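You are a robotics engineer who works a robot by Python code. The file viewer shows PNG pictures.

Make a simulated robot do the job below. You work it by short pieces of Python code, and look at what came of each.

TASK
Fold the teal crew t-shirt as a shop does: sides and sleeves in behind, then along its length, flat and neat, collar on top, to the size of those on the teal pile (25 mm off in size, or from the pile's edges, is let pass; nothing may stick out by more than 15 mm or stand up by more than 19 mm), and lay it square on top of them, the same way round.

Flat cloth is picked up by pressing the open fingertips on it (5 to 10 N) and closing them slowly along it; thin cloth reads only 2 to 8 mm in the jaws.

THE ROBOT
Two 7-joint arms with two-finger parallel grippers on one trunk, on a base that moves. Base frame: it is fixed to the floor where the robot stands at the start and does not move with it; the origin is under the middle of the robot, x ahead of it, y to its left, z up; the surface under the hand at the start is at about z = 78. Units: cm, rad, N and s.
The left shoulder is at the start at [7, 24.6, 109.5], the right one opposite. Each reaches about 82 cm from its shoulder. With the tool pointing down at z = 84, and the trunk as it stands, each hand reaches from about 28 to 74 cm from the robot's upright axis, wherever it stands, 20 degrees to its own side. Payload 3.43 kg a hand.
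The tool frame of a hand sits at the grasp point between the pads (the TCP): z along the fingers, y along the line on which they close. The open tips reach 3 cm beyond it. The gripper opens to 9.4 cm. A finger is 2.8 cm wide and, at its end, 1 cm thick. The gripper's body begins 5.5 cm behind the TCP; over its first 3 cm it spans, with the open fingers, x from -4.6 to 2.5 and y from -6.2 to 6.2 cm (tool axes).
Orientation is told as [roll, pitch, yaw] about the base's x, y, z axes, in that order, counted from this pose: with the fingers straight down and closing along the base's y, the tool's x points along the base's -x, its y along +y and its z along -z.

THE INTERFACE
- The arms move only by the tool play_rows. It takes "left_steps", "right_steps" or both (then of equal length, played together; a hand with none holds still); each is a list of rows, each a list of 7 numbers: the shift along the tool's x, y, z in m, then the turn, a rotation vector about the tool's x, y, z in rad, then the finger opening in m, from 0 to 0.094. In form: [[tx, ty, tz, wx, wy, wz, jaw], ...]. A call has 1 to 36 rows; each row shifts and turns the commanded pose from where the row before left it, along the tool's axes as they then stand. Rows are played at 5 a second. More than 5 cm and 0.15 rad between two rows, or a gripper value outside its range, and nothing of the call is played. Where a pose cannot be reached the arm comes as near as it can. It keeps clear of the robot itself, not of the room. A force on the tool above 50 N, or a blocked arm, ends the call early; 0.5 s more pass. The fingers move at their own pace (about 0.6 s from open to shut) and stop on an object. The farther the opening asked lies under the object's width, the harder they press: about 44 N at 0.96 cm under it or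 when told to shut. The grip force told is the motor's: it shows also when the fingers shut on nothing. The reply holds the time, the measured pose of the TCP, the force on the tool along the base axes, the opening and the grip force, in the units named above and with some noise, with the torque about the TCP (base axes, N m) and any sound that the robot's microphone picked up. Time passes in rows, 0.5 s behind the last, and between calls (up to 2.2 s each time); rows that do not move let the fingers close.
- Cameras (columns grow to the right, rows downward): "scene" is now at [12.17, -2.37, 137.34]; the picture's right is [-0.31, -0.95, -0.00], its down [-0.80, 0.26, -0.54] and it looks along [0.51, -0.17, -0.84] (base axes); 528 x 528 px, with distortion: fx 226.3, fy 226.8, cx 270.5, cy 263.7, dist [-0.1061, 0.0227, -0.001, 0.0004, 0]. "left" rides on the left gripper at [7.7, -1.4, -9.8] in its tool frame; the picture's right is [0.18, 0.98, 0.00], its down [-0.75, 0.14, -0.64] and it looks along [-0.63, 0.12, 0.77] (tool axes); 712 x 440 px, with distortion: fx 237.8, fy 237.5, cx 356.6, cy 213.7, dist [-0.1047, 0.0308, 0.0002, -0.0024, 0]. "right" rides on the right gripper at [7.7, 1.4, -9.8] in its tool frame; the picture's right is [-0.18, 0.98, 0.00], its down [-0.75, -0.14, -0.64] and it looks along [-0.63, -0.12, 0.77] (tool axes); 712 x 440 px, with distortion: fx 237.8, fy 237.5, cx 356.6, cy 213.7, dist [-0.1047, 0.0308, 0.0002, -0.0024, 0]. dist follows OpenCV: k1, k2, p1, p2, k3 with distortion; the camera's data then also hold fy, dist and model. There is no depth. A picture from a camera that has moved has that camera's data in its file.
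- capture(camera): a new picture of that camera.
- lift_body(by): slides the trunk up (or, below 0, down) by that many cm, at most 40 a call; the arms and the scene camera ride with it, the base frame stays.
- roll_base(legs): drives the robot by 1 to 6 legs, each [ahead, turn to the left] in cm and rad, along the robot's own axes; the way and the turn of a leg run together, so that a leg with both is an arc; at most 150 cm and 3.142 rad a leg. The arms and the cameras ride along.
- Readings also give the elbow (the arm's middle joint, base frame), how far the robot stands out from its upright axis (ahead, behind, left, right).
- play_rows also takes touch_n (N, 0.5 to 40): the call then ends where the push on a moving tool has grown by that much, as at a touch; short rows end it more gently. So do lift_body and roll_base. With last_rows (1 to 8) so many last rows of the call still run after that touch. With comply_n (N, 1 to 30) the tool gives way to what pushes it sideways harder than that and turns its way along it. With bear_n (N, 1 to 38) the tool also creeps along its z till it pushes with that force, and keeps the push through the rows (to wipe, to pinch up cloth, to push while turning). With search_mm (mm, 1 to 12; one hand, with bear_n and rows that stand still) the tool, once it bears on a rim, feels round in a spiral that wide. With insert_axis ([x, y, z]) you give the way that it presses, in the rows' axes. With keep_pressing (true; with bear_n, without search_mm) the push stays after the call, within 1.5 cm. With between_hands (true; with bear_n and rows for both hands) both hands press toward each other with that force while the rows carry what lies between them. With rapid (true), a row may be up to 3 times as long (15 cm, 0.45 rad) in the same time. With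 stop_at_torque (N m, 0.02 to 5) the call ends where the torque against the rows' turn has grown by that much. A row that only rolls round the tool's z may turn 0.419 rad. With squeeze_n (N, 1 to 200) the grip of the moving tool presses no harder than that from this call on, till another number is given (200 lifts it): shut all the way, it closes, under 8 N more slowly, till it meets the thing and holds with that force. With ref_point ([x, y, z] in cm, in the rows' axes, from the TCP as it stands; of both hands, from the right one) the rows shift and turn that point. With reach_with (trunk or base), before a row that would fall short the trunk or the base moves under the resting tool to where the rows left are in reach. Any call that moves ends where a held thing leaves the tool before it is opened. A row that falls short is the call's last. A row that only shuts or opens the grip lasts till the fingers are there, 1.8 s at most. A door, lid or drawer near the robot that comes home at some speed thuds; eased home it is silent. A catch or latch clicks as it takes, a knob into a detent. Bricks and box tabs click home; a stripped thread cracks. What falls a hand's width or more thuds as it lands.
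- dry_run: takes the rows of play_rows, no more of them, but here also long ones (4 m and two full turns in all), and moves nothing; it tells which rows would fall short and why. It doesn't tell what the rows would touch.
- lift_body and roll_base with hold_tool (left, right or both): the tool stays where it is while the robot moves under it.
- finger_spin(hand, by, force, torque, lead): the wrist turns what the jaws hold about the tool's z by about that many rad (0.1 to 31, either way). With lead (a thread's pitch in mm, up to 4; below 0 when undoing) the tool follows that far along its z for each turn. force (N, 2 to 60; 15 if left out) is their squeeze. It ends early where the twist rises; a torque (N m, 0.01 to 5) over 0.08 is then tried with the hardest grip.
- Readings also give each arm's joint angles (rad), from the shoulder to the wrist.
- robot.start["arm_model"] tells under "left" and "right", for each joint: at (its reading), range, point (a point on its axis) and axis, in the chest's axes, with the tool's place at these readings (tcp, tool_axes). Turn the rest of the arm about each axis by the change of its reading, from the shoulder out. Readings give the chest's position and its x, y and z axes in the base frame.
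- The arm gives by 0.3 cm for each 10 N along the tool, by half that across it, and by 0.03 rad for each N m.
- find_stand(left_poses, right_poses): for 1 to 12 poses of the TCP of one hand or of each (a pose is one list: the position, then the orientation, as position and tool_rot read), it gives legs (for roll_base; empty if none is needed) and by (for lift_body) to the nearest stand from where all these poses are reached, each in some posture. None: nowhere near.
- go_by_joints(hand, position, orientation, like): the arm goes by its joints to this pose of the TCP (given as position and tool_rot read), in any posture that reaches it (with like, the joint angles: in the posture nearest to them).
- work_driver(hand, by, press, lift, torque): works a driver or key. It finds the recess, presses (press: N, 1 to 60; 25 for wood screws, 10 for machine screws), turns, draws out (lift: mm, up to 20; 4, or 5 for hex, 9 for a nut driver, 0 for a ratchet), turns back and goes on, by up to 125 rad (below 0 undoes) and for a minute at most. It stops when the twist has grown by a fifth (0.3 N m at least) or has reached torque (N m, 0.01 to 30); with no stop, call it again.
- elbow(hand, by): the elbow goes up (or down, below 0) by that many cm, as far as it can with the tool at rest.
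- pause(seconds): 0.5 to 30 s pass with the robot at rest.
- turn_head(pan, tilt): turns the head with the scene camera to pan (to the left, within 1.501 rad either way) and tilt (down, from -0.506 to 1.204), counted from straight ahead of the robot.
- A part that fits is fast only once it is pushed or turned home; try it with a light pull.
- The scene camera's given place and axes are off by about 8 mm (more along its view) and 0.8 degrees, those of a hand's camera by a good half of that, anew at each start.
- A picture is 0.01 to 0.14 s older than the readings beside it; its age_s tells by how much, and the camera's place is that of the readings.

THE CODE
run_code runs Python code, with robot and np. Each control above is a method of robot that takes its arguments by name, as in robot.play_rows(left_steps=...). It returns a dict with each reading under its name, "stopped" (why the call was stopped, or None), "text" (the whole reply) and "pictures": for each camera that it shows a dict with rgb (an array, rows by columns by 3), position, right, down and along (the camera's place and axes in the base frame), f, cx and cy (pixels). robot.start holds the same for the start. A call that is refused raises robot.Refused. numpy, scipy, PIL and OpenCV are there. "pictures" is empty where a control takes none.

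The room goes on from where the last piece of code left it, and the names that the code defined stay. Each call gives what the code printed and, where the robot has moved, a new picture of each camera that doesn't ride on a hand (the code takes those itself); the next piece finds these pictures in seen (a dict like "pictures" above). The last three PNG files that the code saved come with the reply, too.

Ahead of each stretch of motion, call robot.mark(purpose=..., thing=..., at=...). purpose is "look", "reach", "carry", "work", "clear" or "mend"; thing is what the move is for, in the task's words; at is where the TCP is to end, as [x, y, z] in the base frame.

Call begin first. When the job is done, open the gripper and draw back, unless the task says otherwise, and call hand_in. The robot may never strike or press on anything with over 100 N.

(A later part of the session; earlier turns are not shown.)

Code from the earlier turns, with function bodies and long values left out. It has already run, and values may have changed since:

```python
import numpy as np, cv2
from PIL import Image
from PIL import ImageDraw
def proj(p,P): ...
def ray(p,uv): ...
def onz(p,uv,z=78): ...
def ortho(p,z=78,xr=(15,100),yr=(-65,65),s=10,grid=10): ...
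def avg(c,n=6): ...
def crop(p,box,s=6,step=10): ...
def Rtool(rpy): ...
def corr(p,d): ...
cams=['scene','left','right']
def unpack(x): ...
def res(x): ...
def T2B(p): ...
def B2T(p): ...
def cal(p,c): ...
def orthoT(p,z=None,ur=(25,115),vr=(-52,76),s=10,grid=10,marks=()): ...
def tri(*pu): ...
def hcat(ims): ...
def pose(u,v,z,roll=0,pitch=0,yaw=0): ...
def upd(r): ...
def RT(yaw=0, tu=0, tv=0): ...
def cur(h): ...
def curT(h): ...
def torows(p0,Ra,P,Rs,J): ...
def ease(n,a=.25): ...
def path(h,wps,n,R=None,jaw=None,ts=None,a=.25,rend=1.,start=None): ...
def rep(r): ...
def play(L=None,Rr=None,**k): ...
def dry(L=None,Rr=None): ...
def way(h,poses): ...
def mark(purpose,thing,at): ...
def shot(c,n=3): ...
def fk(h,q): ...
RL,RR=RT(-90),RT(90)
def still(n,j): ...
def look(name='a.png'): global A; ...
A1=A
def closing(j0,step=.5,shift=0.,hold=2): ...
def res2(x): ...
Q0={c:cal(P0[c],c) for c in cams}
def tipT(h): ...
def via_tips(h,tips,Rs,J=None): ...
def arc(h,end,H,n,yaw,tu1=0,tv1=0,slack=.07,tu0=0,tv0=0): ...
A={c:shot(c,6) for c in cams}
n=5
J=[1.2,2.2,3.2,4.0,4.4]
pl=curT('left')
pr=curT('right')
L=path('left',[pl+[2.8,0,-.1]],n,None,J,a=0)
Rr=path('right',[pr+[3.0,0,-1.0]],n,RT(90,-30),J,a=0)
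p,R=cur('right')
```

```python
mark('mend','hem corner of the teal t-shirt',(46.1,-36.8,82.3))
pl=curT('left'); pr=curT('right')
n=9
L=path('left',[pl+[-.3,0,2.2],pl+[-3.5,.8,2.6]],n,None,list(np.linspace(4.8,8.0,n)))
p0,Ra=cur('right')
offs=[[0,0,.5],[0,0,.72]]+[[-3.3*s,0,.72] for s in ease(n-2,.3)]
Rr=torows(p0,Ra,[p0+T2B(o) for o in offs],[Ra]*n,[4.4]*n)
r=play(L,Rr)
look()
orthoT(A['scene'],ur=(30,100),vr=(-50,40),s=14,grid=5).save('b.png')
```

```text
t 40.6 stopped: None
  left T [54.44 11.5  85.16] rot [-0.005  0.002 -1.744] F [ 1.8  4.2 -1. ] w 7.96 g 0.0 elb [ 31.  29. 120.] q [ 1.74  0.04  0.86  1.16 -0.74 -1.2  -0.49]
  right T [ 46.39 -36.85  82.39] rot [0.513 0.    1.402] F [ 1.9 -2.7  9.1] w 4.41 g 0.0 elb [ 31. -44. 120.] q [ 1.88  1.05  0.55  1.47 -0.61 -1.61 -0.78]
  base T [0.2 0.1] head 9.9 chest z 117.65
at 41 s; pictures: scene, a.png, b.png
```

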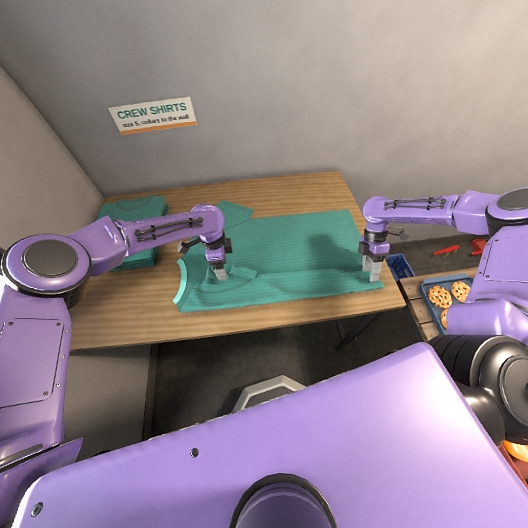

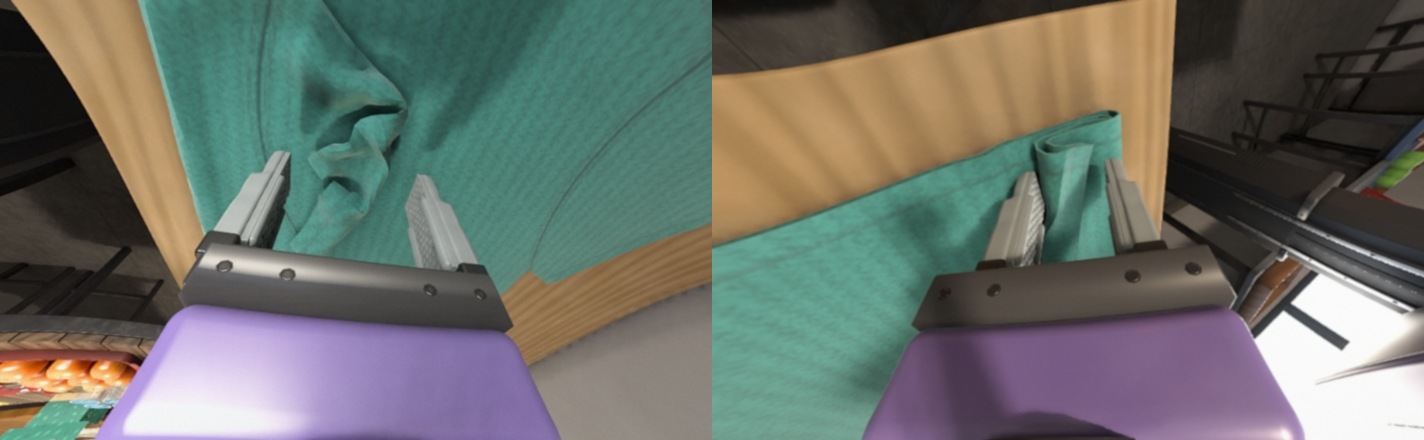

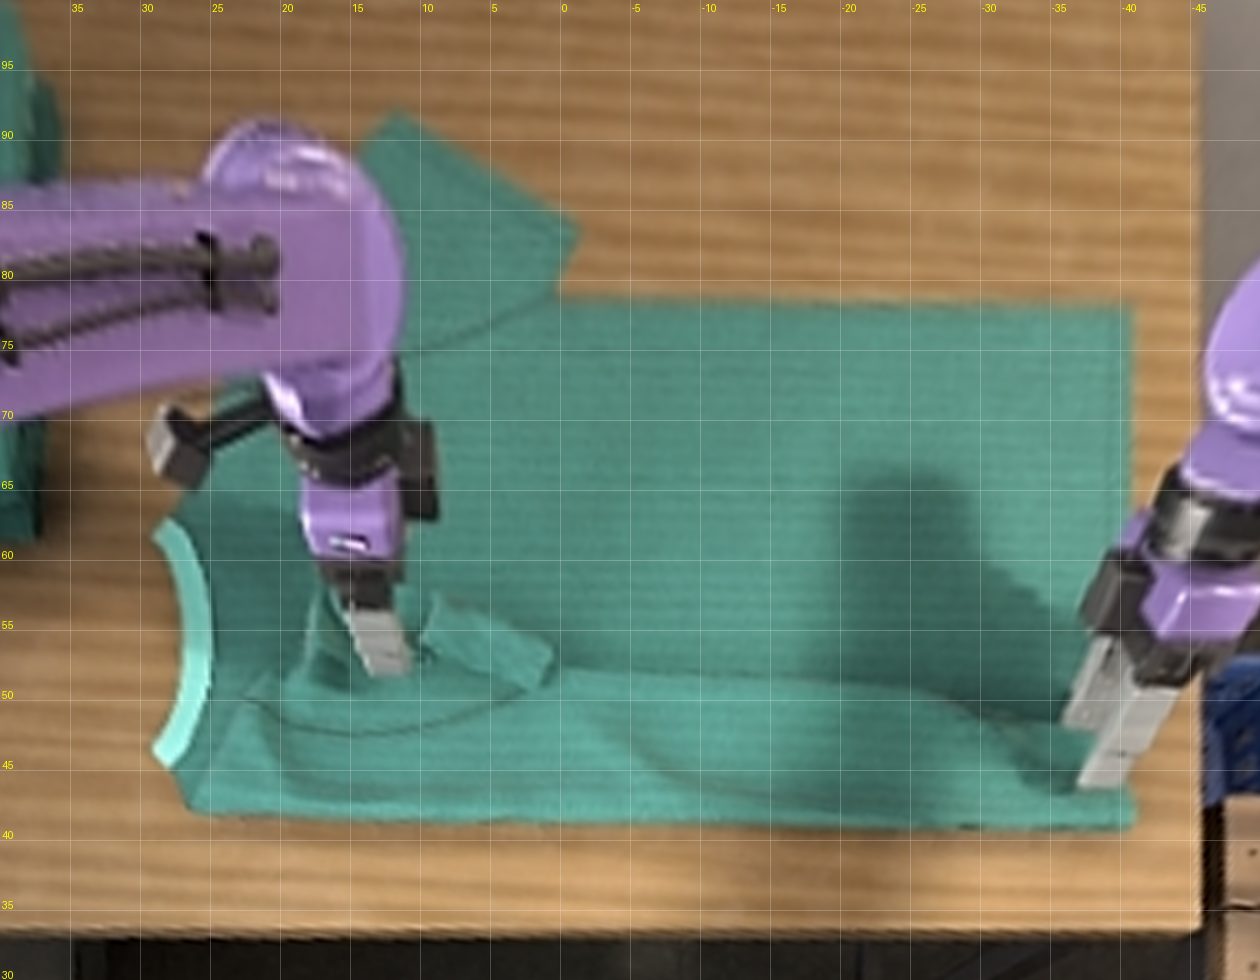

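```python
mark('reach','turned-back hem corner of the teal t-shirt',(45.2,-37,84))
n=6
Rr=path('right',[curT('right')+[-.2,0,1.2],(45.2,-37,84.4)],n,RT(90),list(np.linspace(4.8,6.0,n)))
r=play(None,Rr)
r=upd(robot.roll_base(legs=[[22,-0.26]],hold_tool='both')); rep(r)
look()
orthoT(A['scene'],ur=(30,100),vr=(-50,70),s=12,grid=5).save('b.png')
```

```text
t 42.9 stopped: None
  left T [54.48 11.45 85.14] rot [-0.007  0.003 -1.744] F [ 1.3  4.1 -1.1] w 7.96 g 0.1 elb [ 31.  29. 120.] q [ 1.74  0.04  0.86  1.16 -0.74 -1.21 -0.49]
  right T [ 45.03 -37.05  84.11] rot [0.01  0.003 1.396] F [ 1.5 -4.   1.4] w 5.97 g 0.1 elb [ 17. -51. 115.] q [ 2.21  1.63  0.52  1.97 -1.35 -1.45 -0.58]
  base T [0.2 0.1] head 9.9 chest z 117.58
t 48.1 stopped: None
  left T [54.35 11.26 85.12] rot [-0.002  0.002 -1.747] F [ 2.3  2.8 -0.7] w 7.96 g 0.0 elb [ 55.  29. 133.] q [ 2.24  0.26  0.49  2.34 -1.41 -0.62  0.38]
  right T [ 44.69 -37.27  84.14] rot [0.009 0.    1.389] F [ 0.8 -4.5  0.9] w 5.97 g 0.1 elb [ 15. -50. 111.] q [ 2.    2.04  0.64  2.46 -1.61 -1.68 -0.58]
  base T [21.7  1.2] head -5.2 chest z 117.46
at 48 s; pictures: scene, a.png, b.png
```

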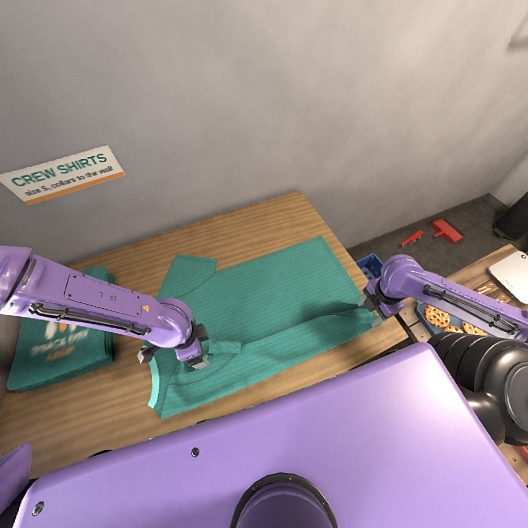

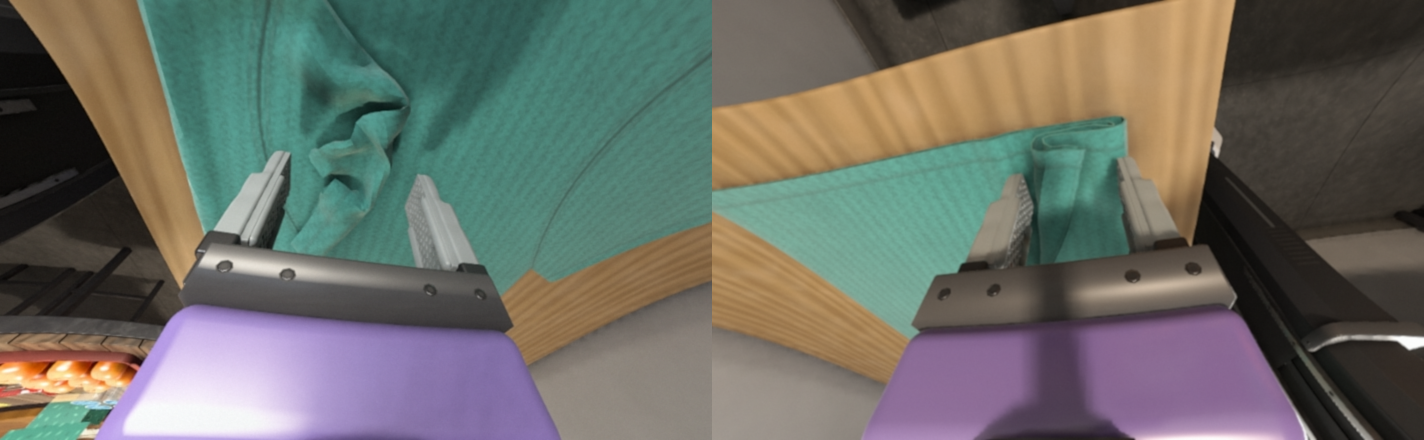

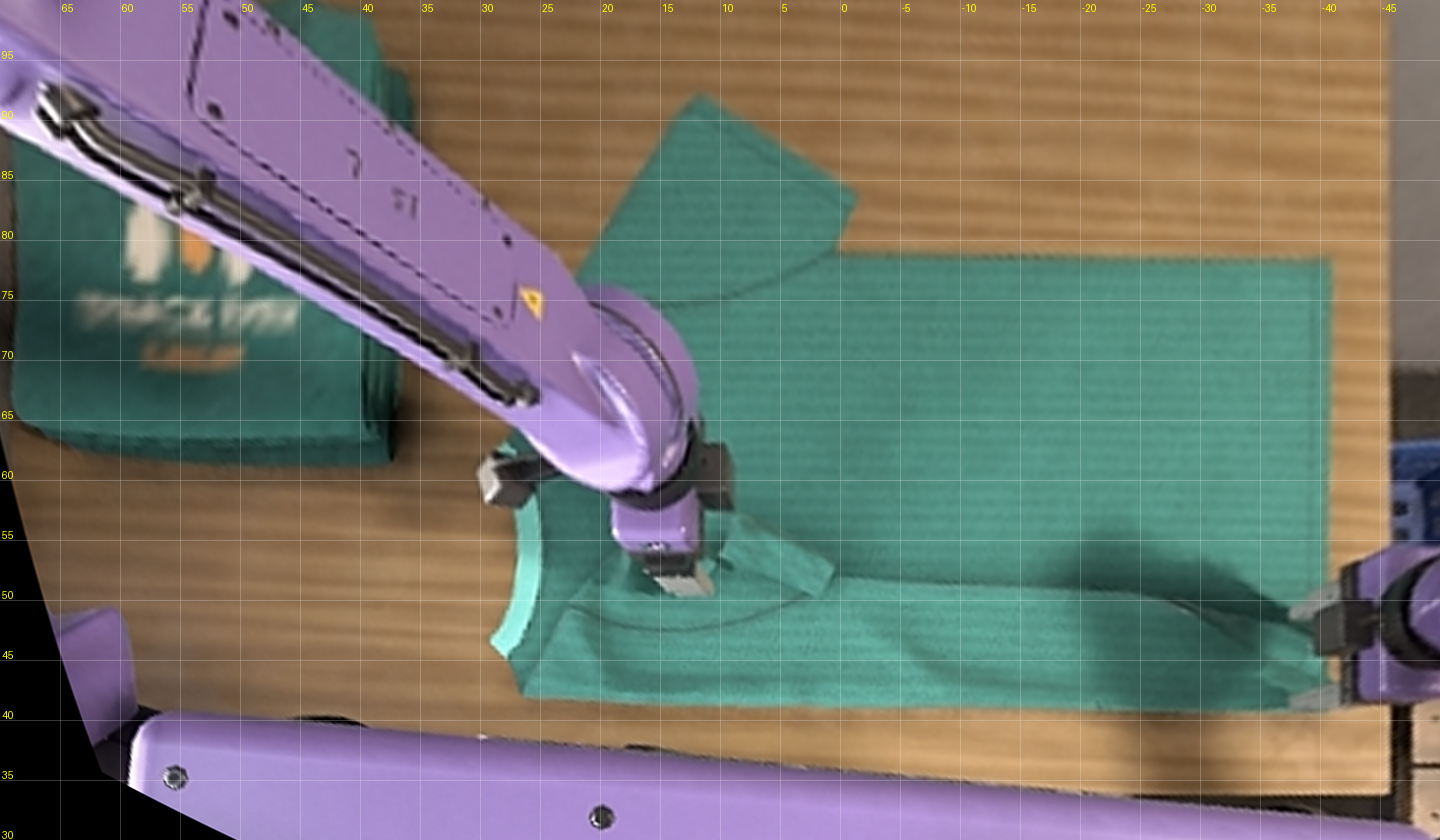

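```python
A={c:shot(c,6) for c in cams}
def section(p,v,ur,zr=(77,83),s=60):
    us=ur[0]+(np.arange(int((ur[1]-ur[0])*s))+.5)/s; zs=zr[1]-(np.arange(int((zr[1]-zr[0])*s))+.5)/s
    U,Z=np.meshgrid(us,zs); uv=np.nan_to_num(proj(p,T2B(np.stack([U,np.full_like(U,v),Z],-1))),nan=-9).astype(np.float32)
    im=Image.fromarray(cv2.remap(p['rgb'],uv[...,0],uv[...,1],cv2.INTER_CUBIC)); d=ImageDraw.Draw(im,'RGBA')
    for z in range(int(zr[0])+1,int(zr[1])): d.line([(0,(zr[1]-z)*s),(im.width,(zr[1]-z)*s)],fill=(255,255,255,60)); d.text((0,(zr[1]-z)*s),str(z),fill=(255,255,0))
    for u in range(int(ur[0])+1,int(ur[1])): d.text(((u-ur[0])*s,0),str(u),fill=(255,255,0))
    return im
print('hem edge',B2T(onz(A['right'],[(250,141),(300,133)],78.15)).round(2))
section(A['right'],float(B2T(onz(A['right'],[(300,133)],78.15))[0,1]),(38,56)).save('a.png')
hcat([orthoT(A['left'],79.5,(40,66),(0,24),26,2),orthoT(A['left'],78.8,(40,66),(0,24),26,2)]).save('b.png')
```

```text
hem edge [[ 52.19 -40.66  78.15]
 [ 48.41 -40.46  78.15]]
at 48 s; pictures: a.png, b.png
```

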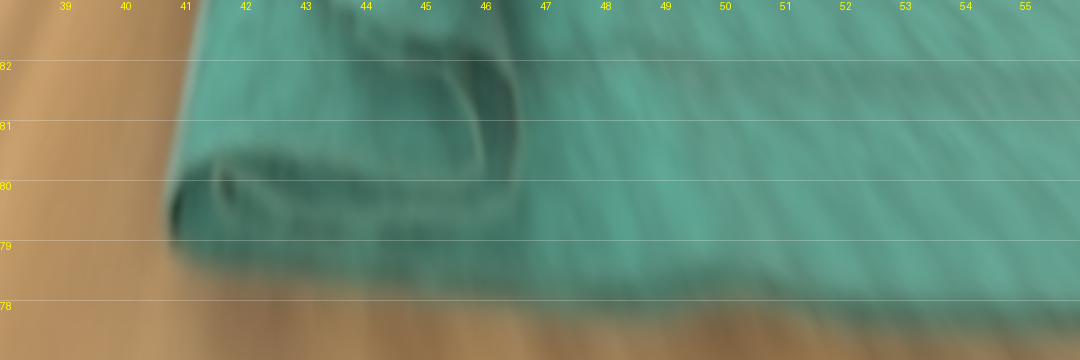

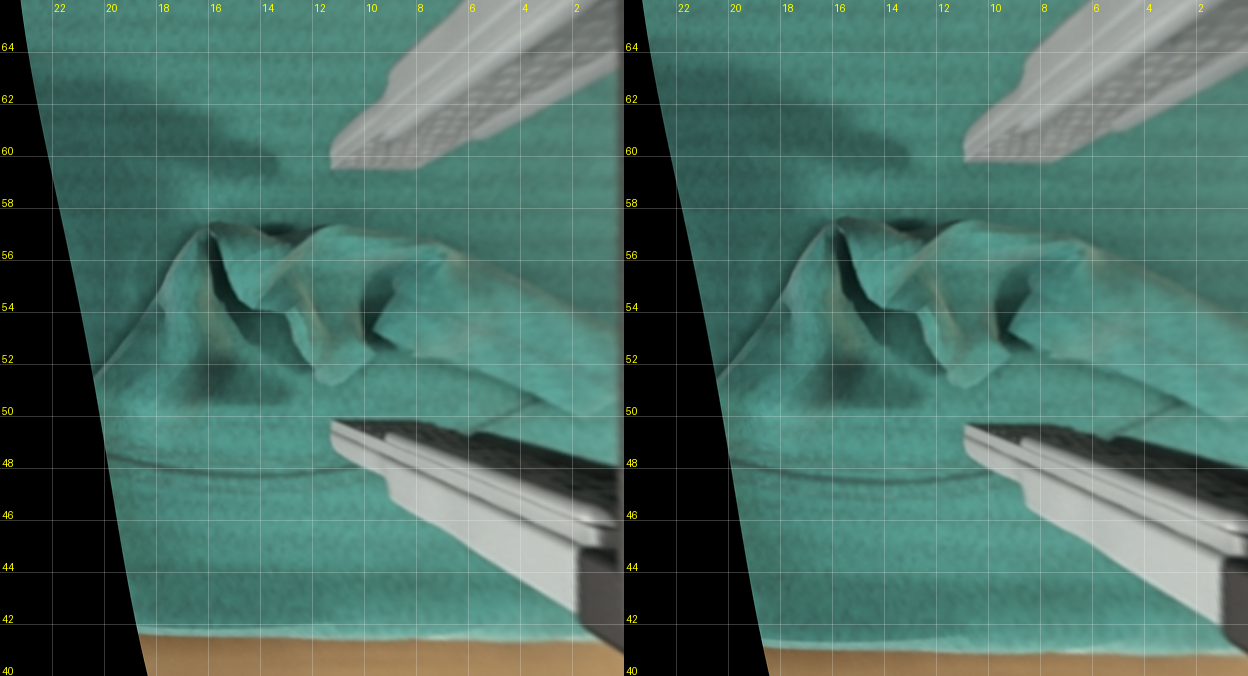

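```python
mark('work','sleeve tip and hem corner of the teal t-shirt',(64,11.3,82.2))
n=18
L=path('left',[(54.2,11.3,83.0),(55.2,11.3,82.45),(59,11.3,82.35),(64,11.3,82.2)],n,RT(-90),a=.15)
Rr=path('right',[(45.0,-37.6,82.9),(46.2,-37.6,82.45),(50,-37.6,82.3),(54.6,-37.6,82.2)],n,RT(90),a=.15)
r=play(L,Rr)
look()
orthoT(A['scene'],ur=(30,100),vr=(-50,40),s=14,grid=5).save('b.png')
```

```text
t 52.4 stopped: None
  left T [64.03 11.31 82.21] rot [-0.002  0.002 -1.747] F [ 2.2  2.9 -1.2] w 7.96 g 0.0 elb [ 57.  30. 128.] q [ 2.06  0.32  0.51  1.99 -1.16 -0.71 -0.01]
  right T [ 54.62 -37.55  82.18] rot [0.002 0.003 1.4  ] F [-0.4 -4.6  1.5] w 5.97 g 0.1 elb [ 30. -53. 118.] q [ 2.15  1.4   0.43  2.15 -1.48 -1.24 -0.56]
  base T [21.7  1.2] head -5.2 chest z 117.32
at 53 s; pictures: scene, a.png, b.png
```

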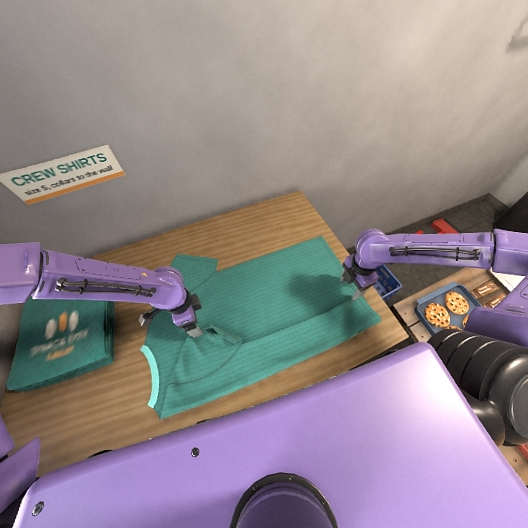

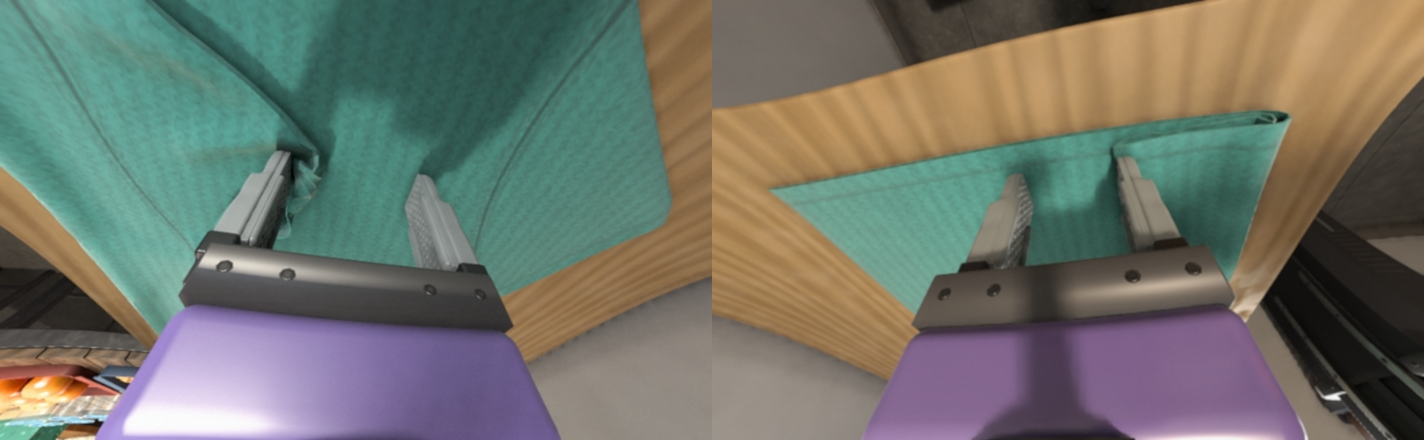

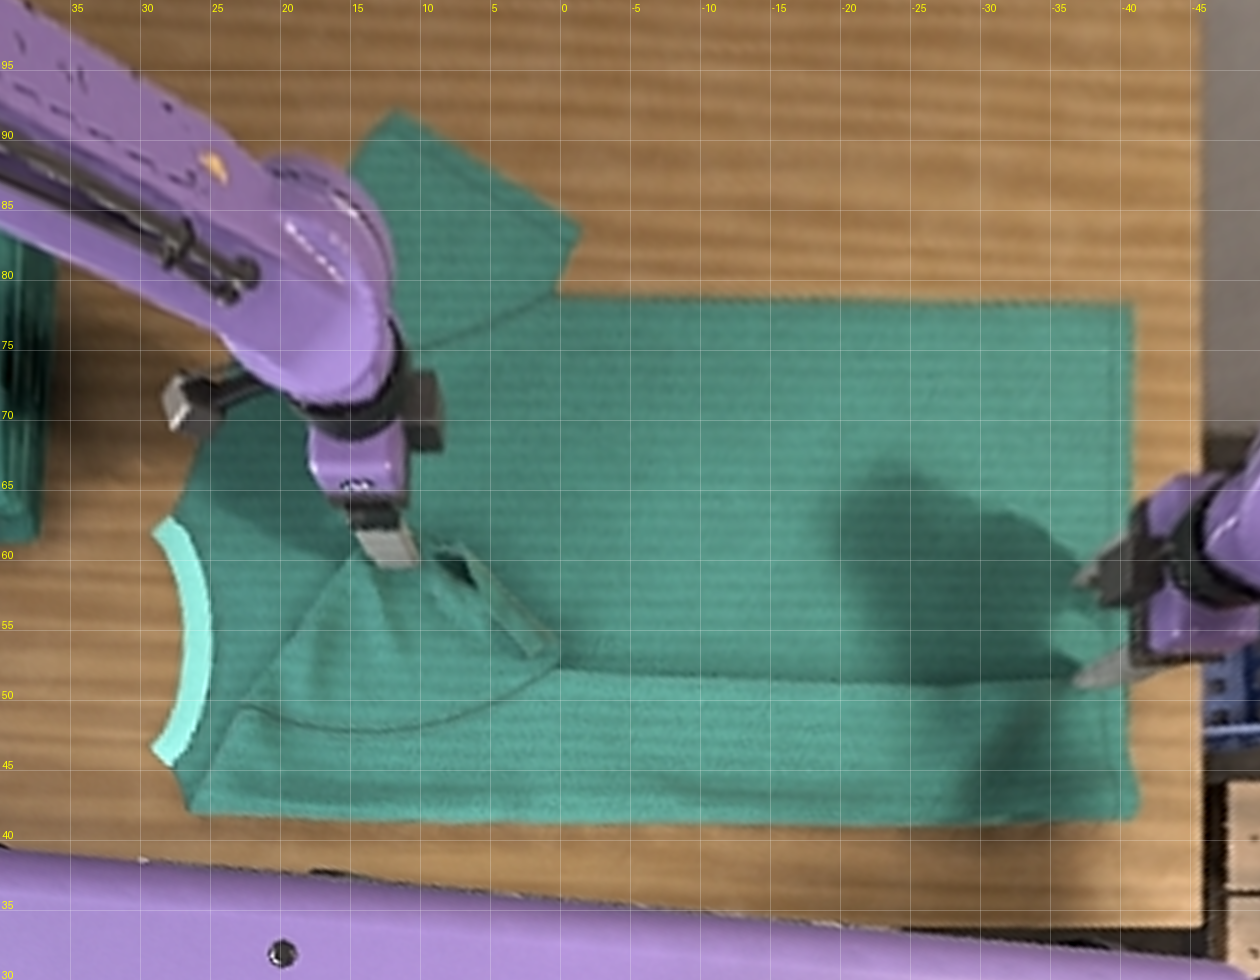

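```python
mark('work','near sleeve of the teal t-shirt',(71.5,11.3,82.2))
n=13
L=path('left',[(68,11.3,82.2),(71.5,11.3,82.2)],n,RT(-90),a=.15)
Rr=path('right',[(55.5,-37.6,84.2),(66,-37.6,86.5),(76.0,-37.8,85)],n,RT(90),list(np.r_[6,6,6,np.linspace(5.5,3.6,5),[3.6]*5]))
r=play(L,Rr)
look()
orthoT(A['scene'],ur=(30,100),vr=(-50,40),s=14,grid=5).save('b.png')
```

```text
t 55.6 stopped: None
  left T [71.51 11.3  82.21] rot [ 0.005 -0.002 -1.738] F [ 2.6  2.7 -1.3] w 7.96 g 0.2 elb [ 58.  31. 125.] q [ 1.94  0.36  0.6   1.71 -0.98 -0.86 -0.24]
  right T [ 75.97 -37.89  85.02] rot [-0.002 -0.005  1.4  ] F [-0.7 -4.1  2. ] w 3.59 g 0.0 elb [ 47. -44. 121.] q [ 1.81  0.73  0.77  1.32 -0.86 -1.19 -0.94]
  base T [21.7  1.2] head -5.2 chest z 117.45
at 56 s; pictures: scene, a.png, b.png
```

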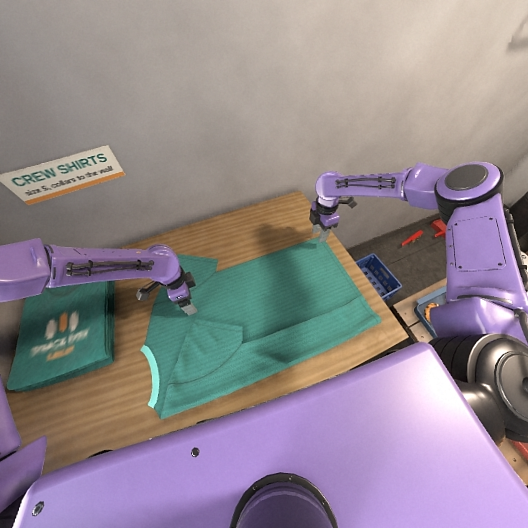

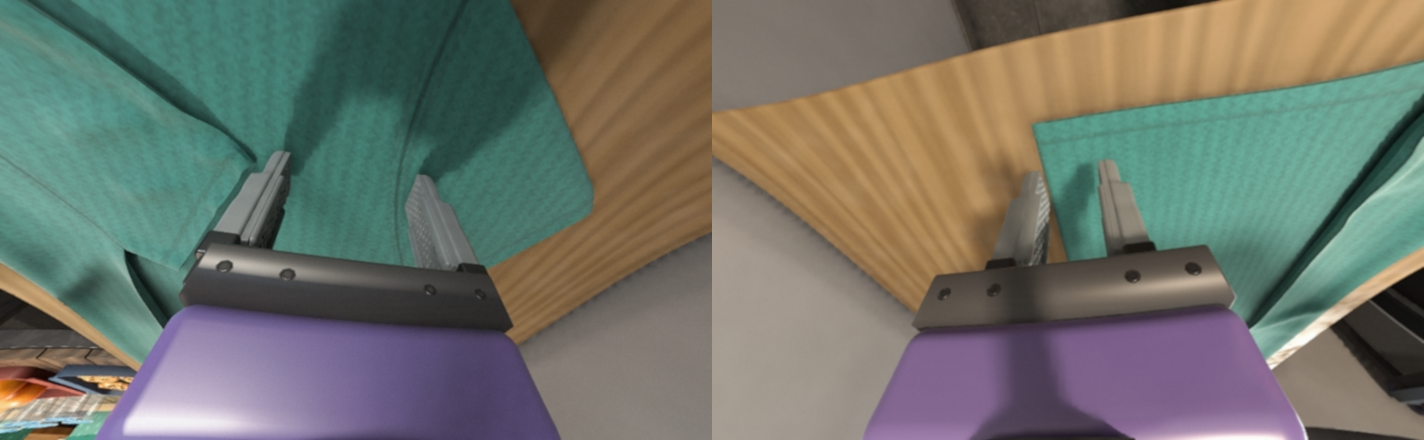

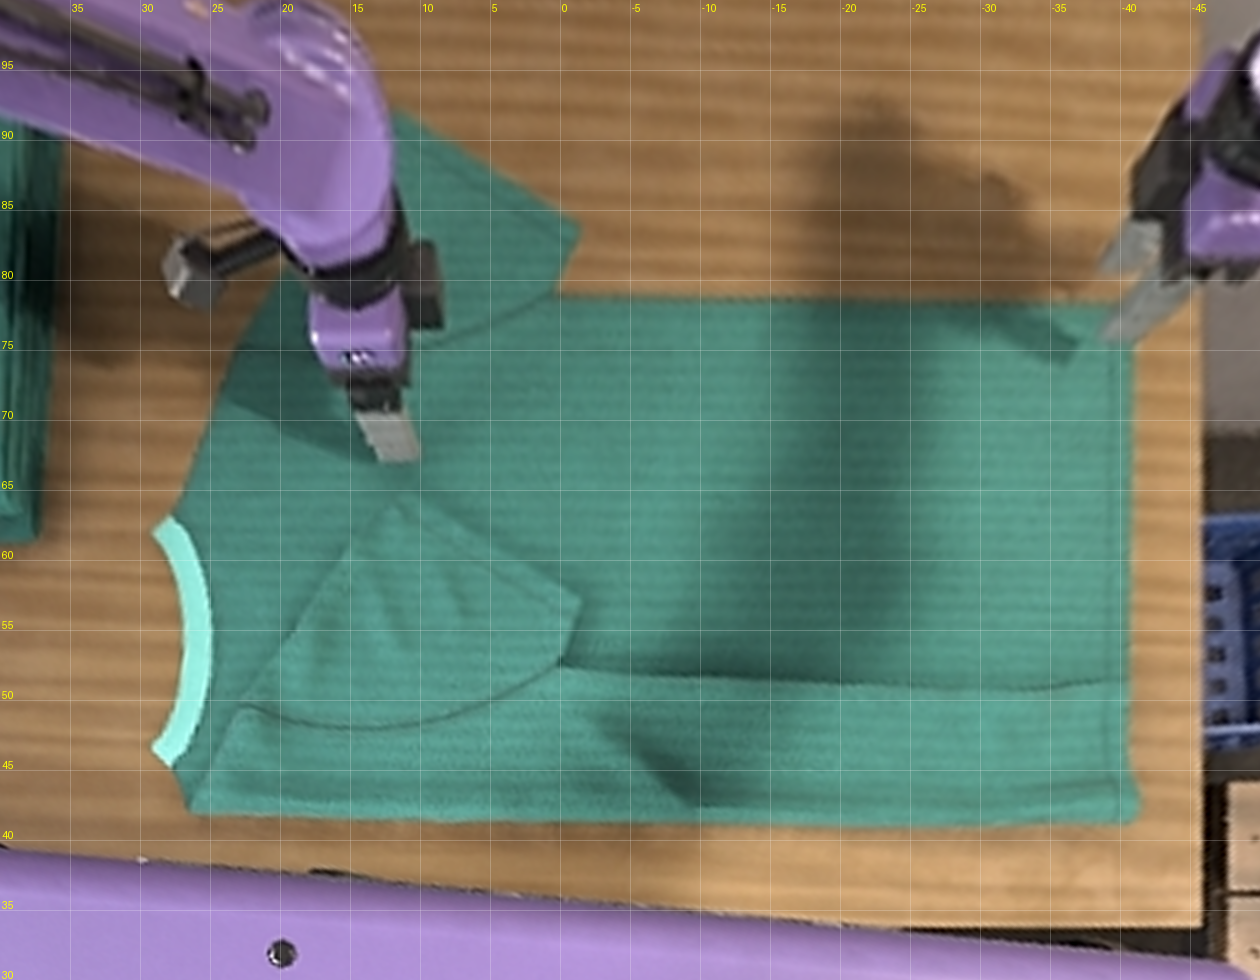

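```python
A2=A
s1=corr(A1['scene'],np.zeros(6))
hcat([orthoT(p,83.4,(55,100),(30,68),13,5) for p in (Q0['right'],Q0['scene'],A2['scene'])]).save('a.png')
hcat([orthoT(p,78.6,(55,100),(30,68),13,5) for p in (Q0['right'],Q0['scene'],A2['scene'])]).save('b.png')
dry(way('left',[((80,11.8,86),RL),((89,11.8,85),RL),((89,11.8,81.2),RL)]),None)
```

```text
every row is in reach
at 56 s; pictures: scene, a.png, b.png
```

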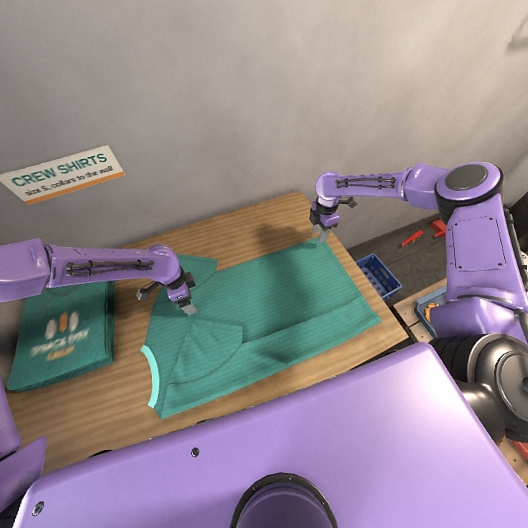

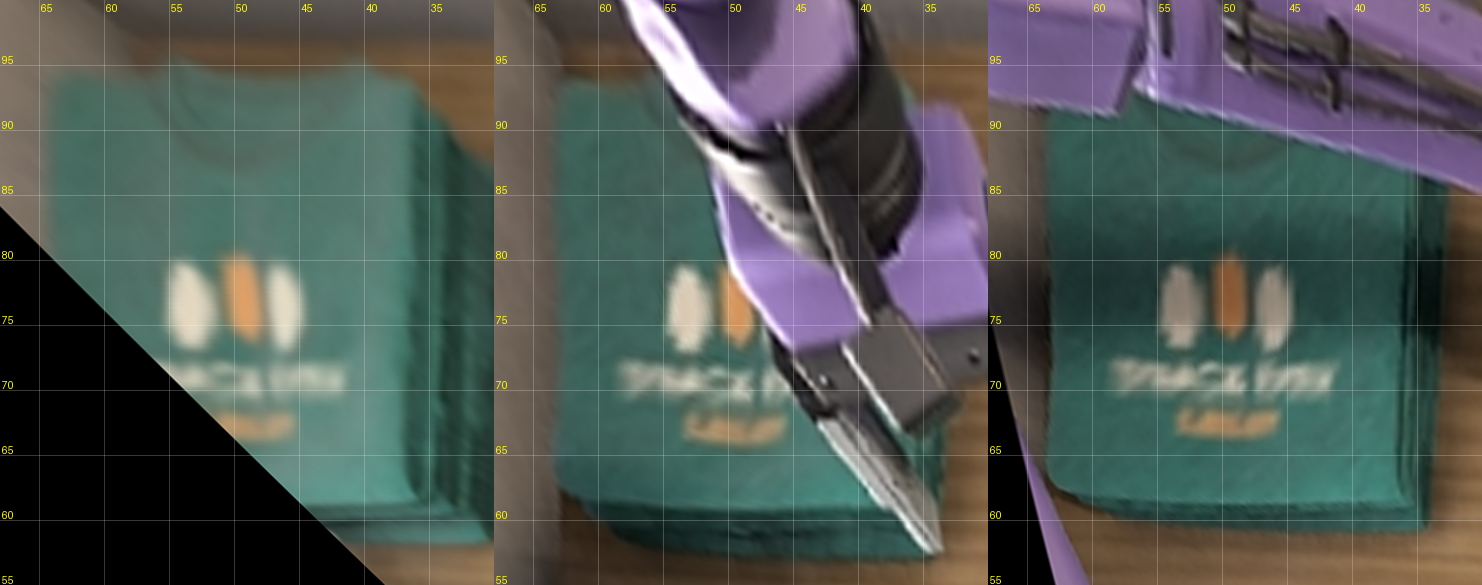

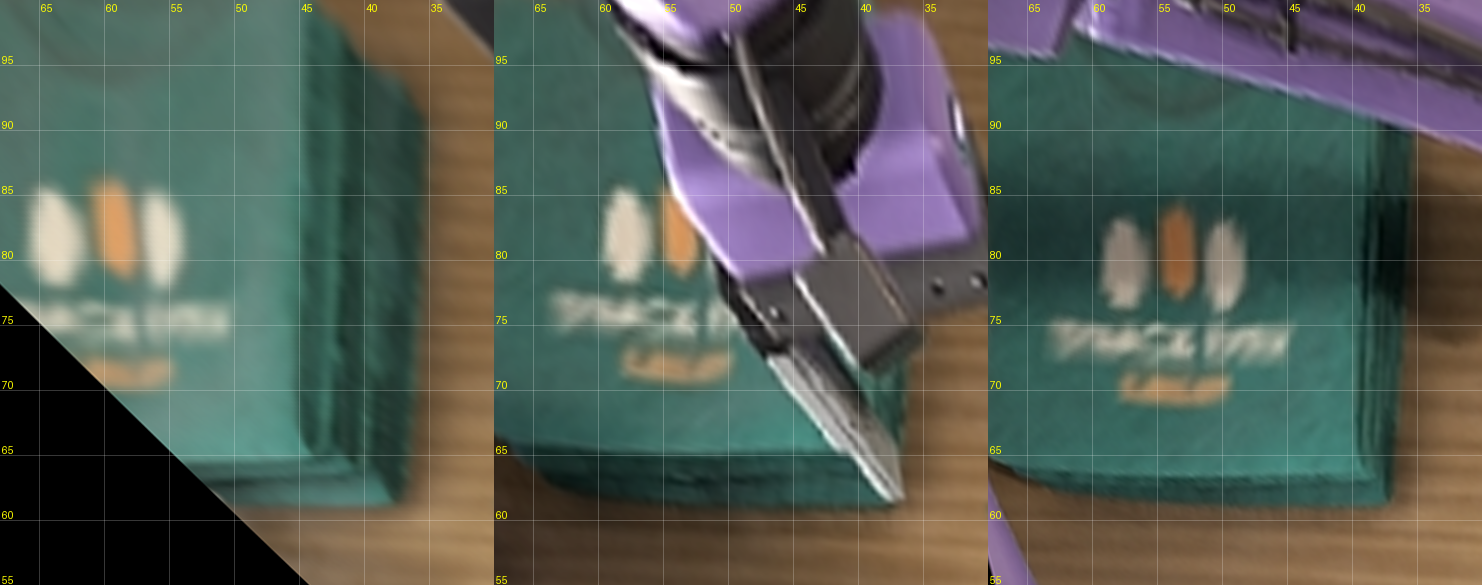

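```python
mark('reach','far sleeve and far hem corner of the teal t-shirt',(87.9,11,82.2))
n=12
L=path('left',[(73,11.3,84),(81,11.1,85.3),(87.3,11,83.6),(87.9,11,82.0)],n,RT(-90),list(np.r_[np.linspace(7.4,4.2,7),[4.2]*5]))
Rr=path('right',[(75.5,-37.8,82.0)],n,RT(90),4.2)
dry(L,Rr)
r=play(L,Rr)
look()
hcat([orthoT(A['left'],78.4,(72,98),(0,24),26,2),orthoT(A['right'],78.4,(60,86),(-48,-24),26,2)]).save('b.png')
```

```text
every row is in reach
t 58.5 stopped: None
  left T [87.93 10.98 82.02] rot [-0.005 -0.002 -1.74 ] F [ 2.1  2.8 -0.3] w 4.25 g 0.0 elb [ 60.  23. 115.] q [ 1.54  0.12  0.81  0.67 -0.58 -1.3  -0.71]
  right T [ 75.52 -37.82  82.07] rot [0.002 0.002 1.4  ] F [-0.7 -4.1  1.5] w 4.17 g 0.1 elb [ 48. -44. 120.] q [ 1.75  0.71  0.75  1.29 -0.88 -1.12 -0.96]
  base T [21.7  1.2] head -5.2 chest z 117.44
at 59 s; pictures: scene, a.png, b.png
```

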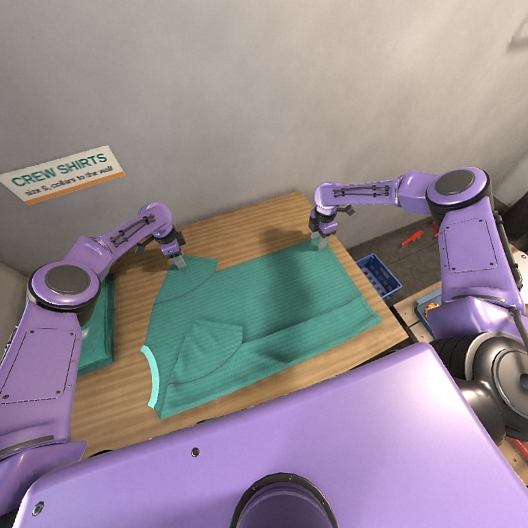

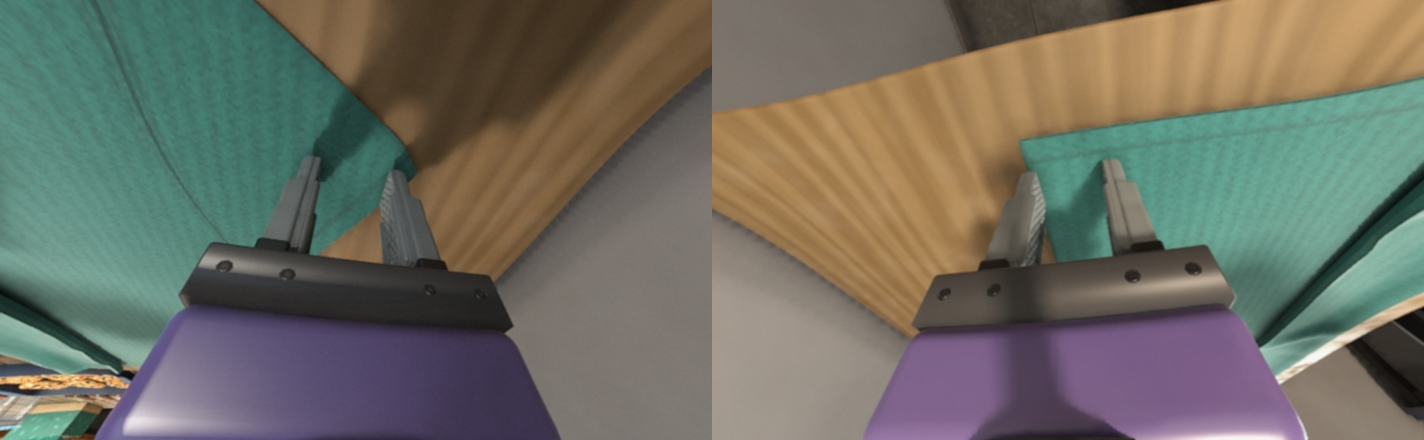

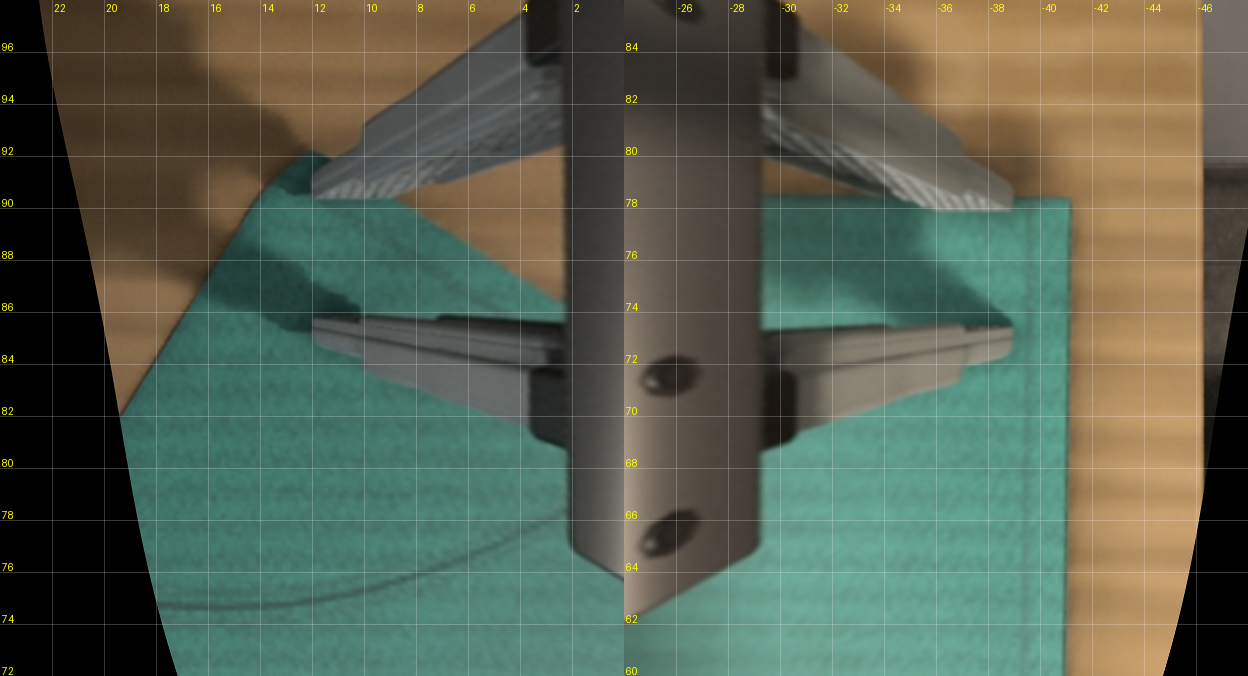

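```python
mark('work','far side of the teal t-shirt',(86,11.2,81.2))
dn=[[0,0,.003,0,0,0,.042]]*2
r=play(dn+still(5,4.2)+closing(4.2,.35,-.95,hold=3),dn+still(5,4.2)+closing(4.2,.35,.95,hold=3),bear_n=7)
look()
orthoT(A['scene'],ur=(30,100),vr=(-50,40),s=14,grid=5).save('b.png')
```

```text
t 63.2 stopped: None
  left T [85.97 11.01 81.24] rot [ 0.009 -0.003 -1.744] F [5.  2.1 7.4] w 0.35 g 36.4 elb [ 60.  25. 116.] q [ 1.61  0.18  0.76  0.86 -0.63 -1.18 -0.66]
  right T [ 73.57 -37.72  81.24] rot [-0.003  0.     1.395] F [ 2.2 -4.7  6.8] w 0.43 g 32.8 elb [ 47. -45. 120.] q [ 1.78  0.74  0.71  1.38 -0.93 -1.06 -0.93]
  base T [21.7  1.2] head -5.2 chest z 117.44
at 63 s; pictures: scene, a.png, b.png
```

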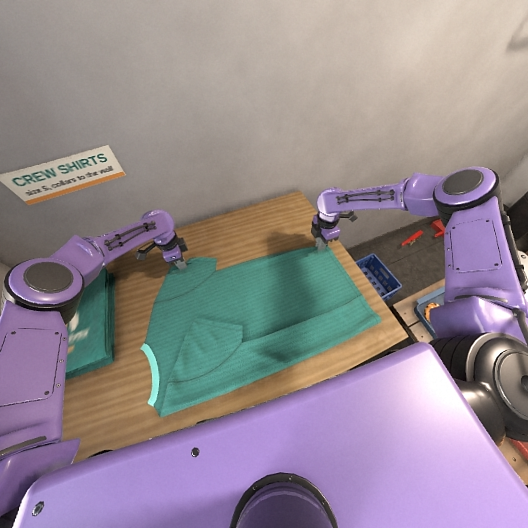

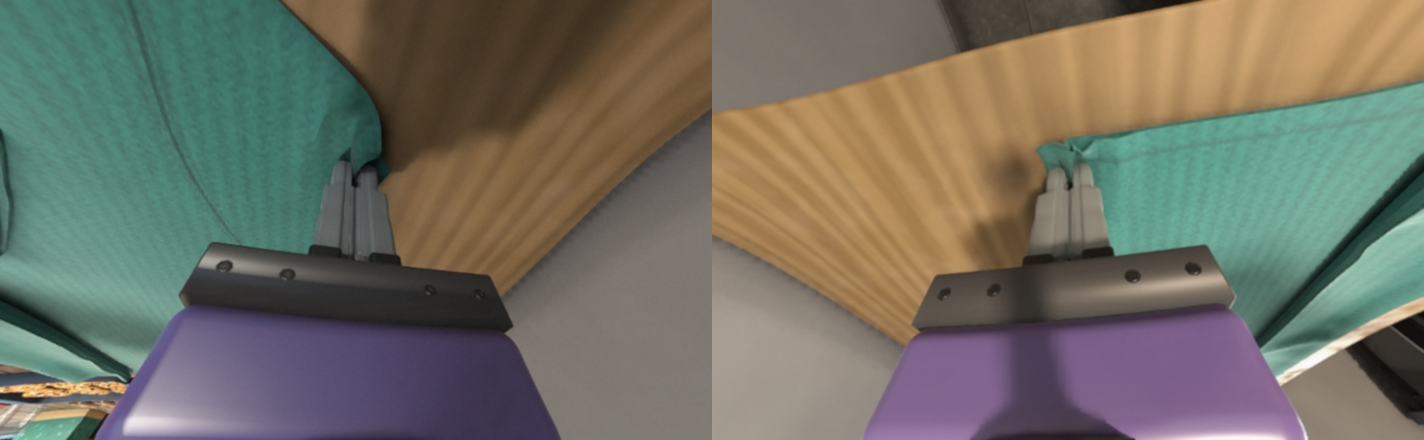

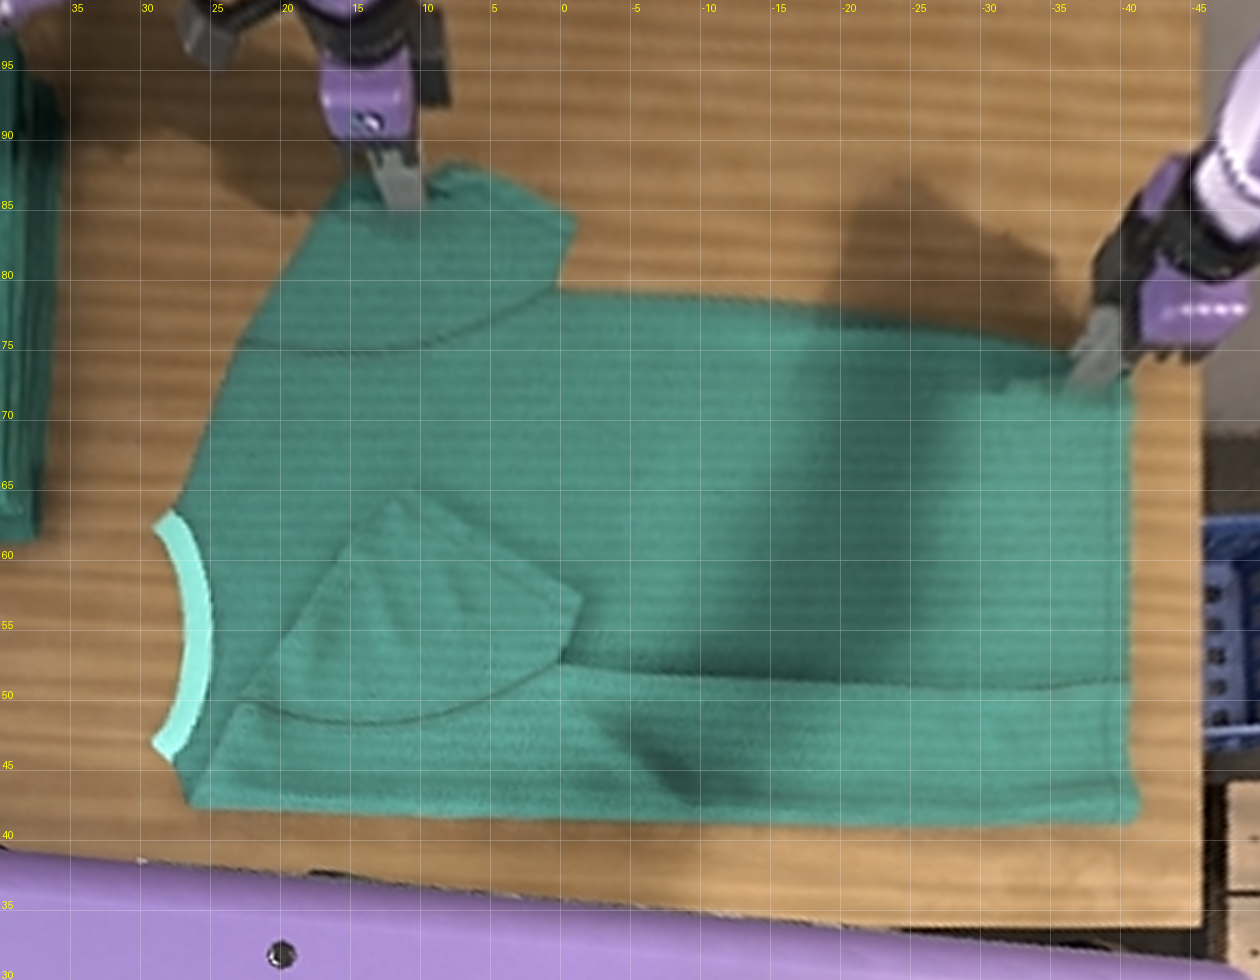

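```python
n=26
L=arc('left',(54.8,11.1,80.5),16.2,n,-90,0); Rr=arc('right',(64.9,-37.7,80.1),5.4,n,90,0)
dry(L,Rr)
mark('work','far side of the teal t-shirt',(54.8,11.1,83.5))
r=play(L,Rr)
look()
orthoT(A['scene'],79,ur=(30,90),vr=(-50,40),s=14,grid=5).save('b.png')
```

```text
every row is in reach
t 69.5 stopped: None
  left T [54.63 11.16 83.38] rot [-0.009  0.004 -1.744] F [ 1.8  1.8 -0.8] w 0.35 g 36.1 elb [ 56.  27. 132.] q [ 2.18  0.22  0.47  2.29 -1.46 -0.58  0.41]
  right T [ 64.84 -37.78  82.84] rot [0.    0.    1.394] F [ 0.2 -3.2  2. ] w 0.43 g 32.2 elb [ 41. -49. 123.] q [ 2.01  0.99  0.55  1.8  -1.17 -1.04 -0.74]
  base T [21.7  1.2] head -5.2 chest z 117.5
at 70 s; pictures: scene, a.png, b.png
```

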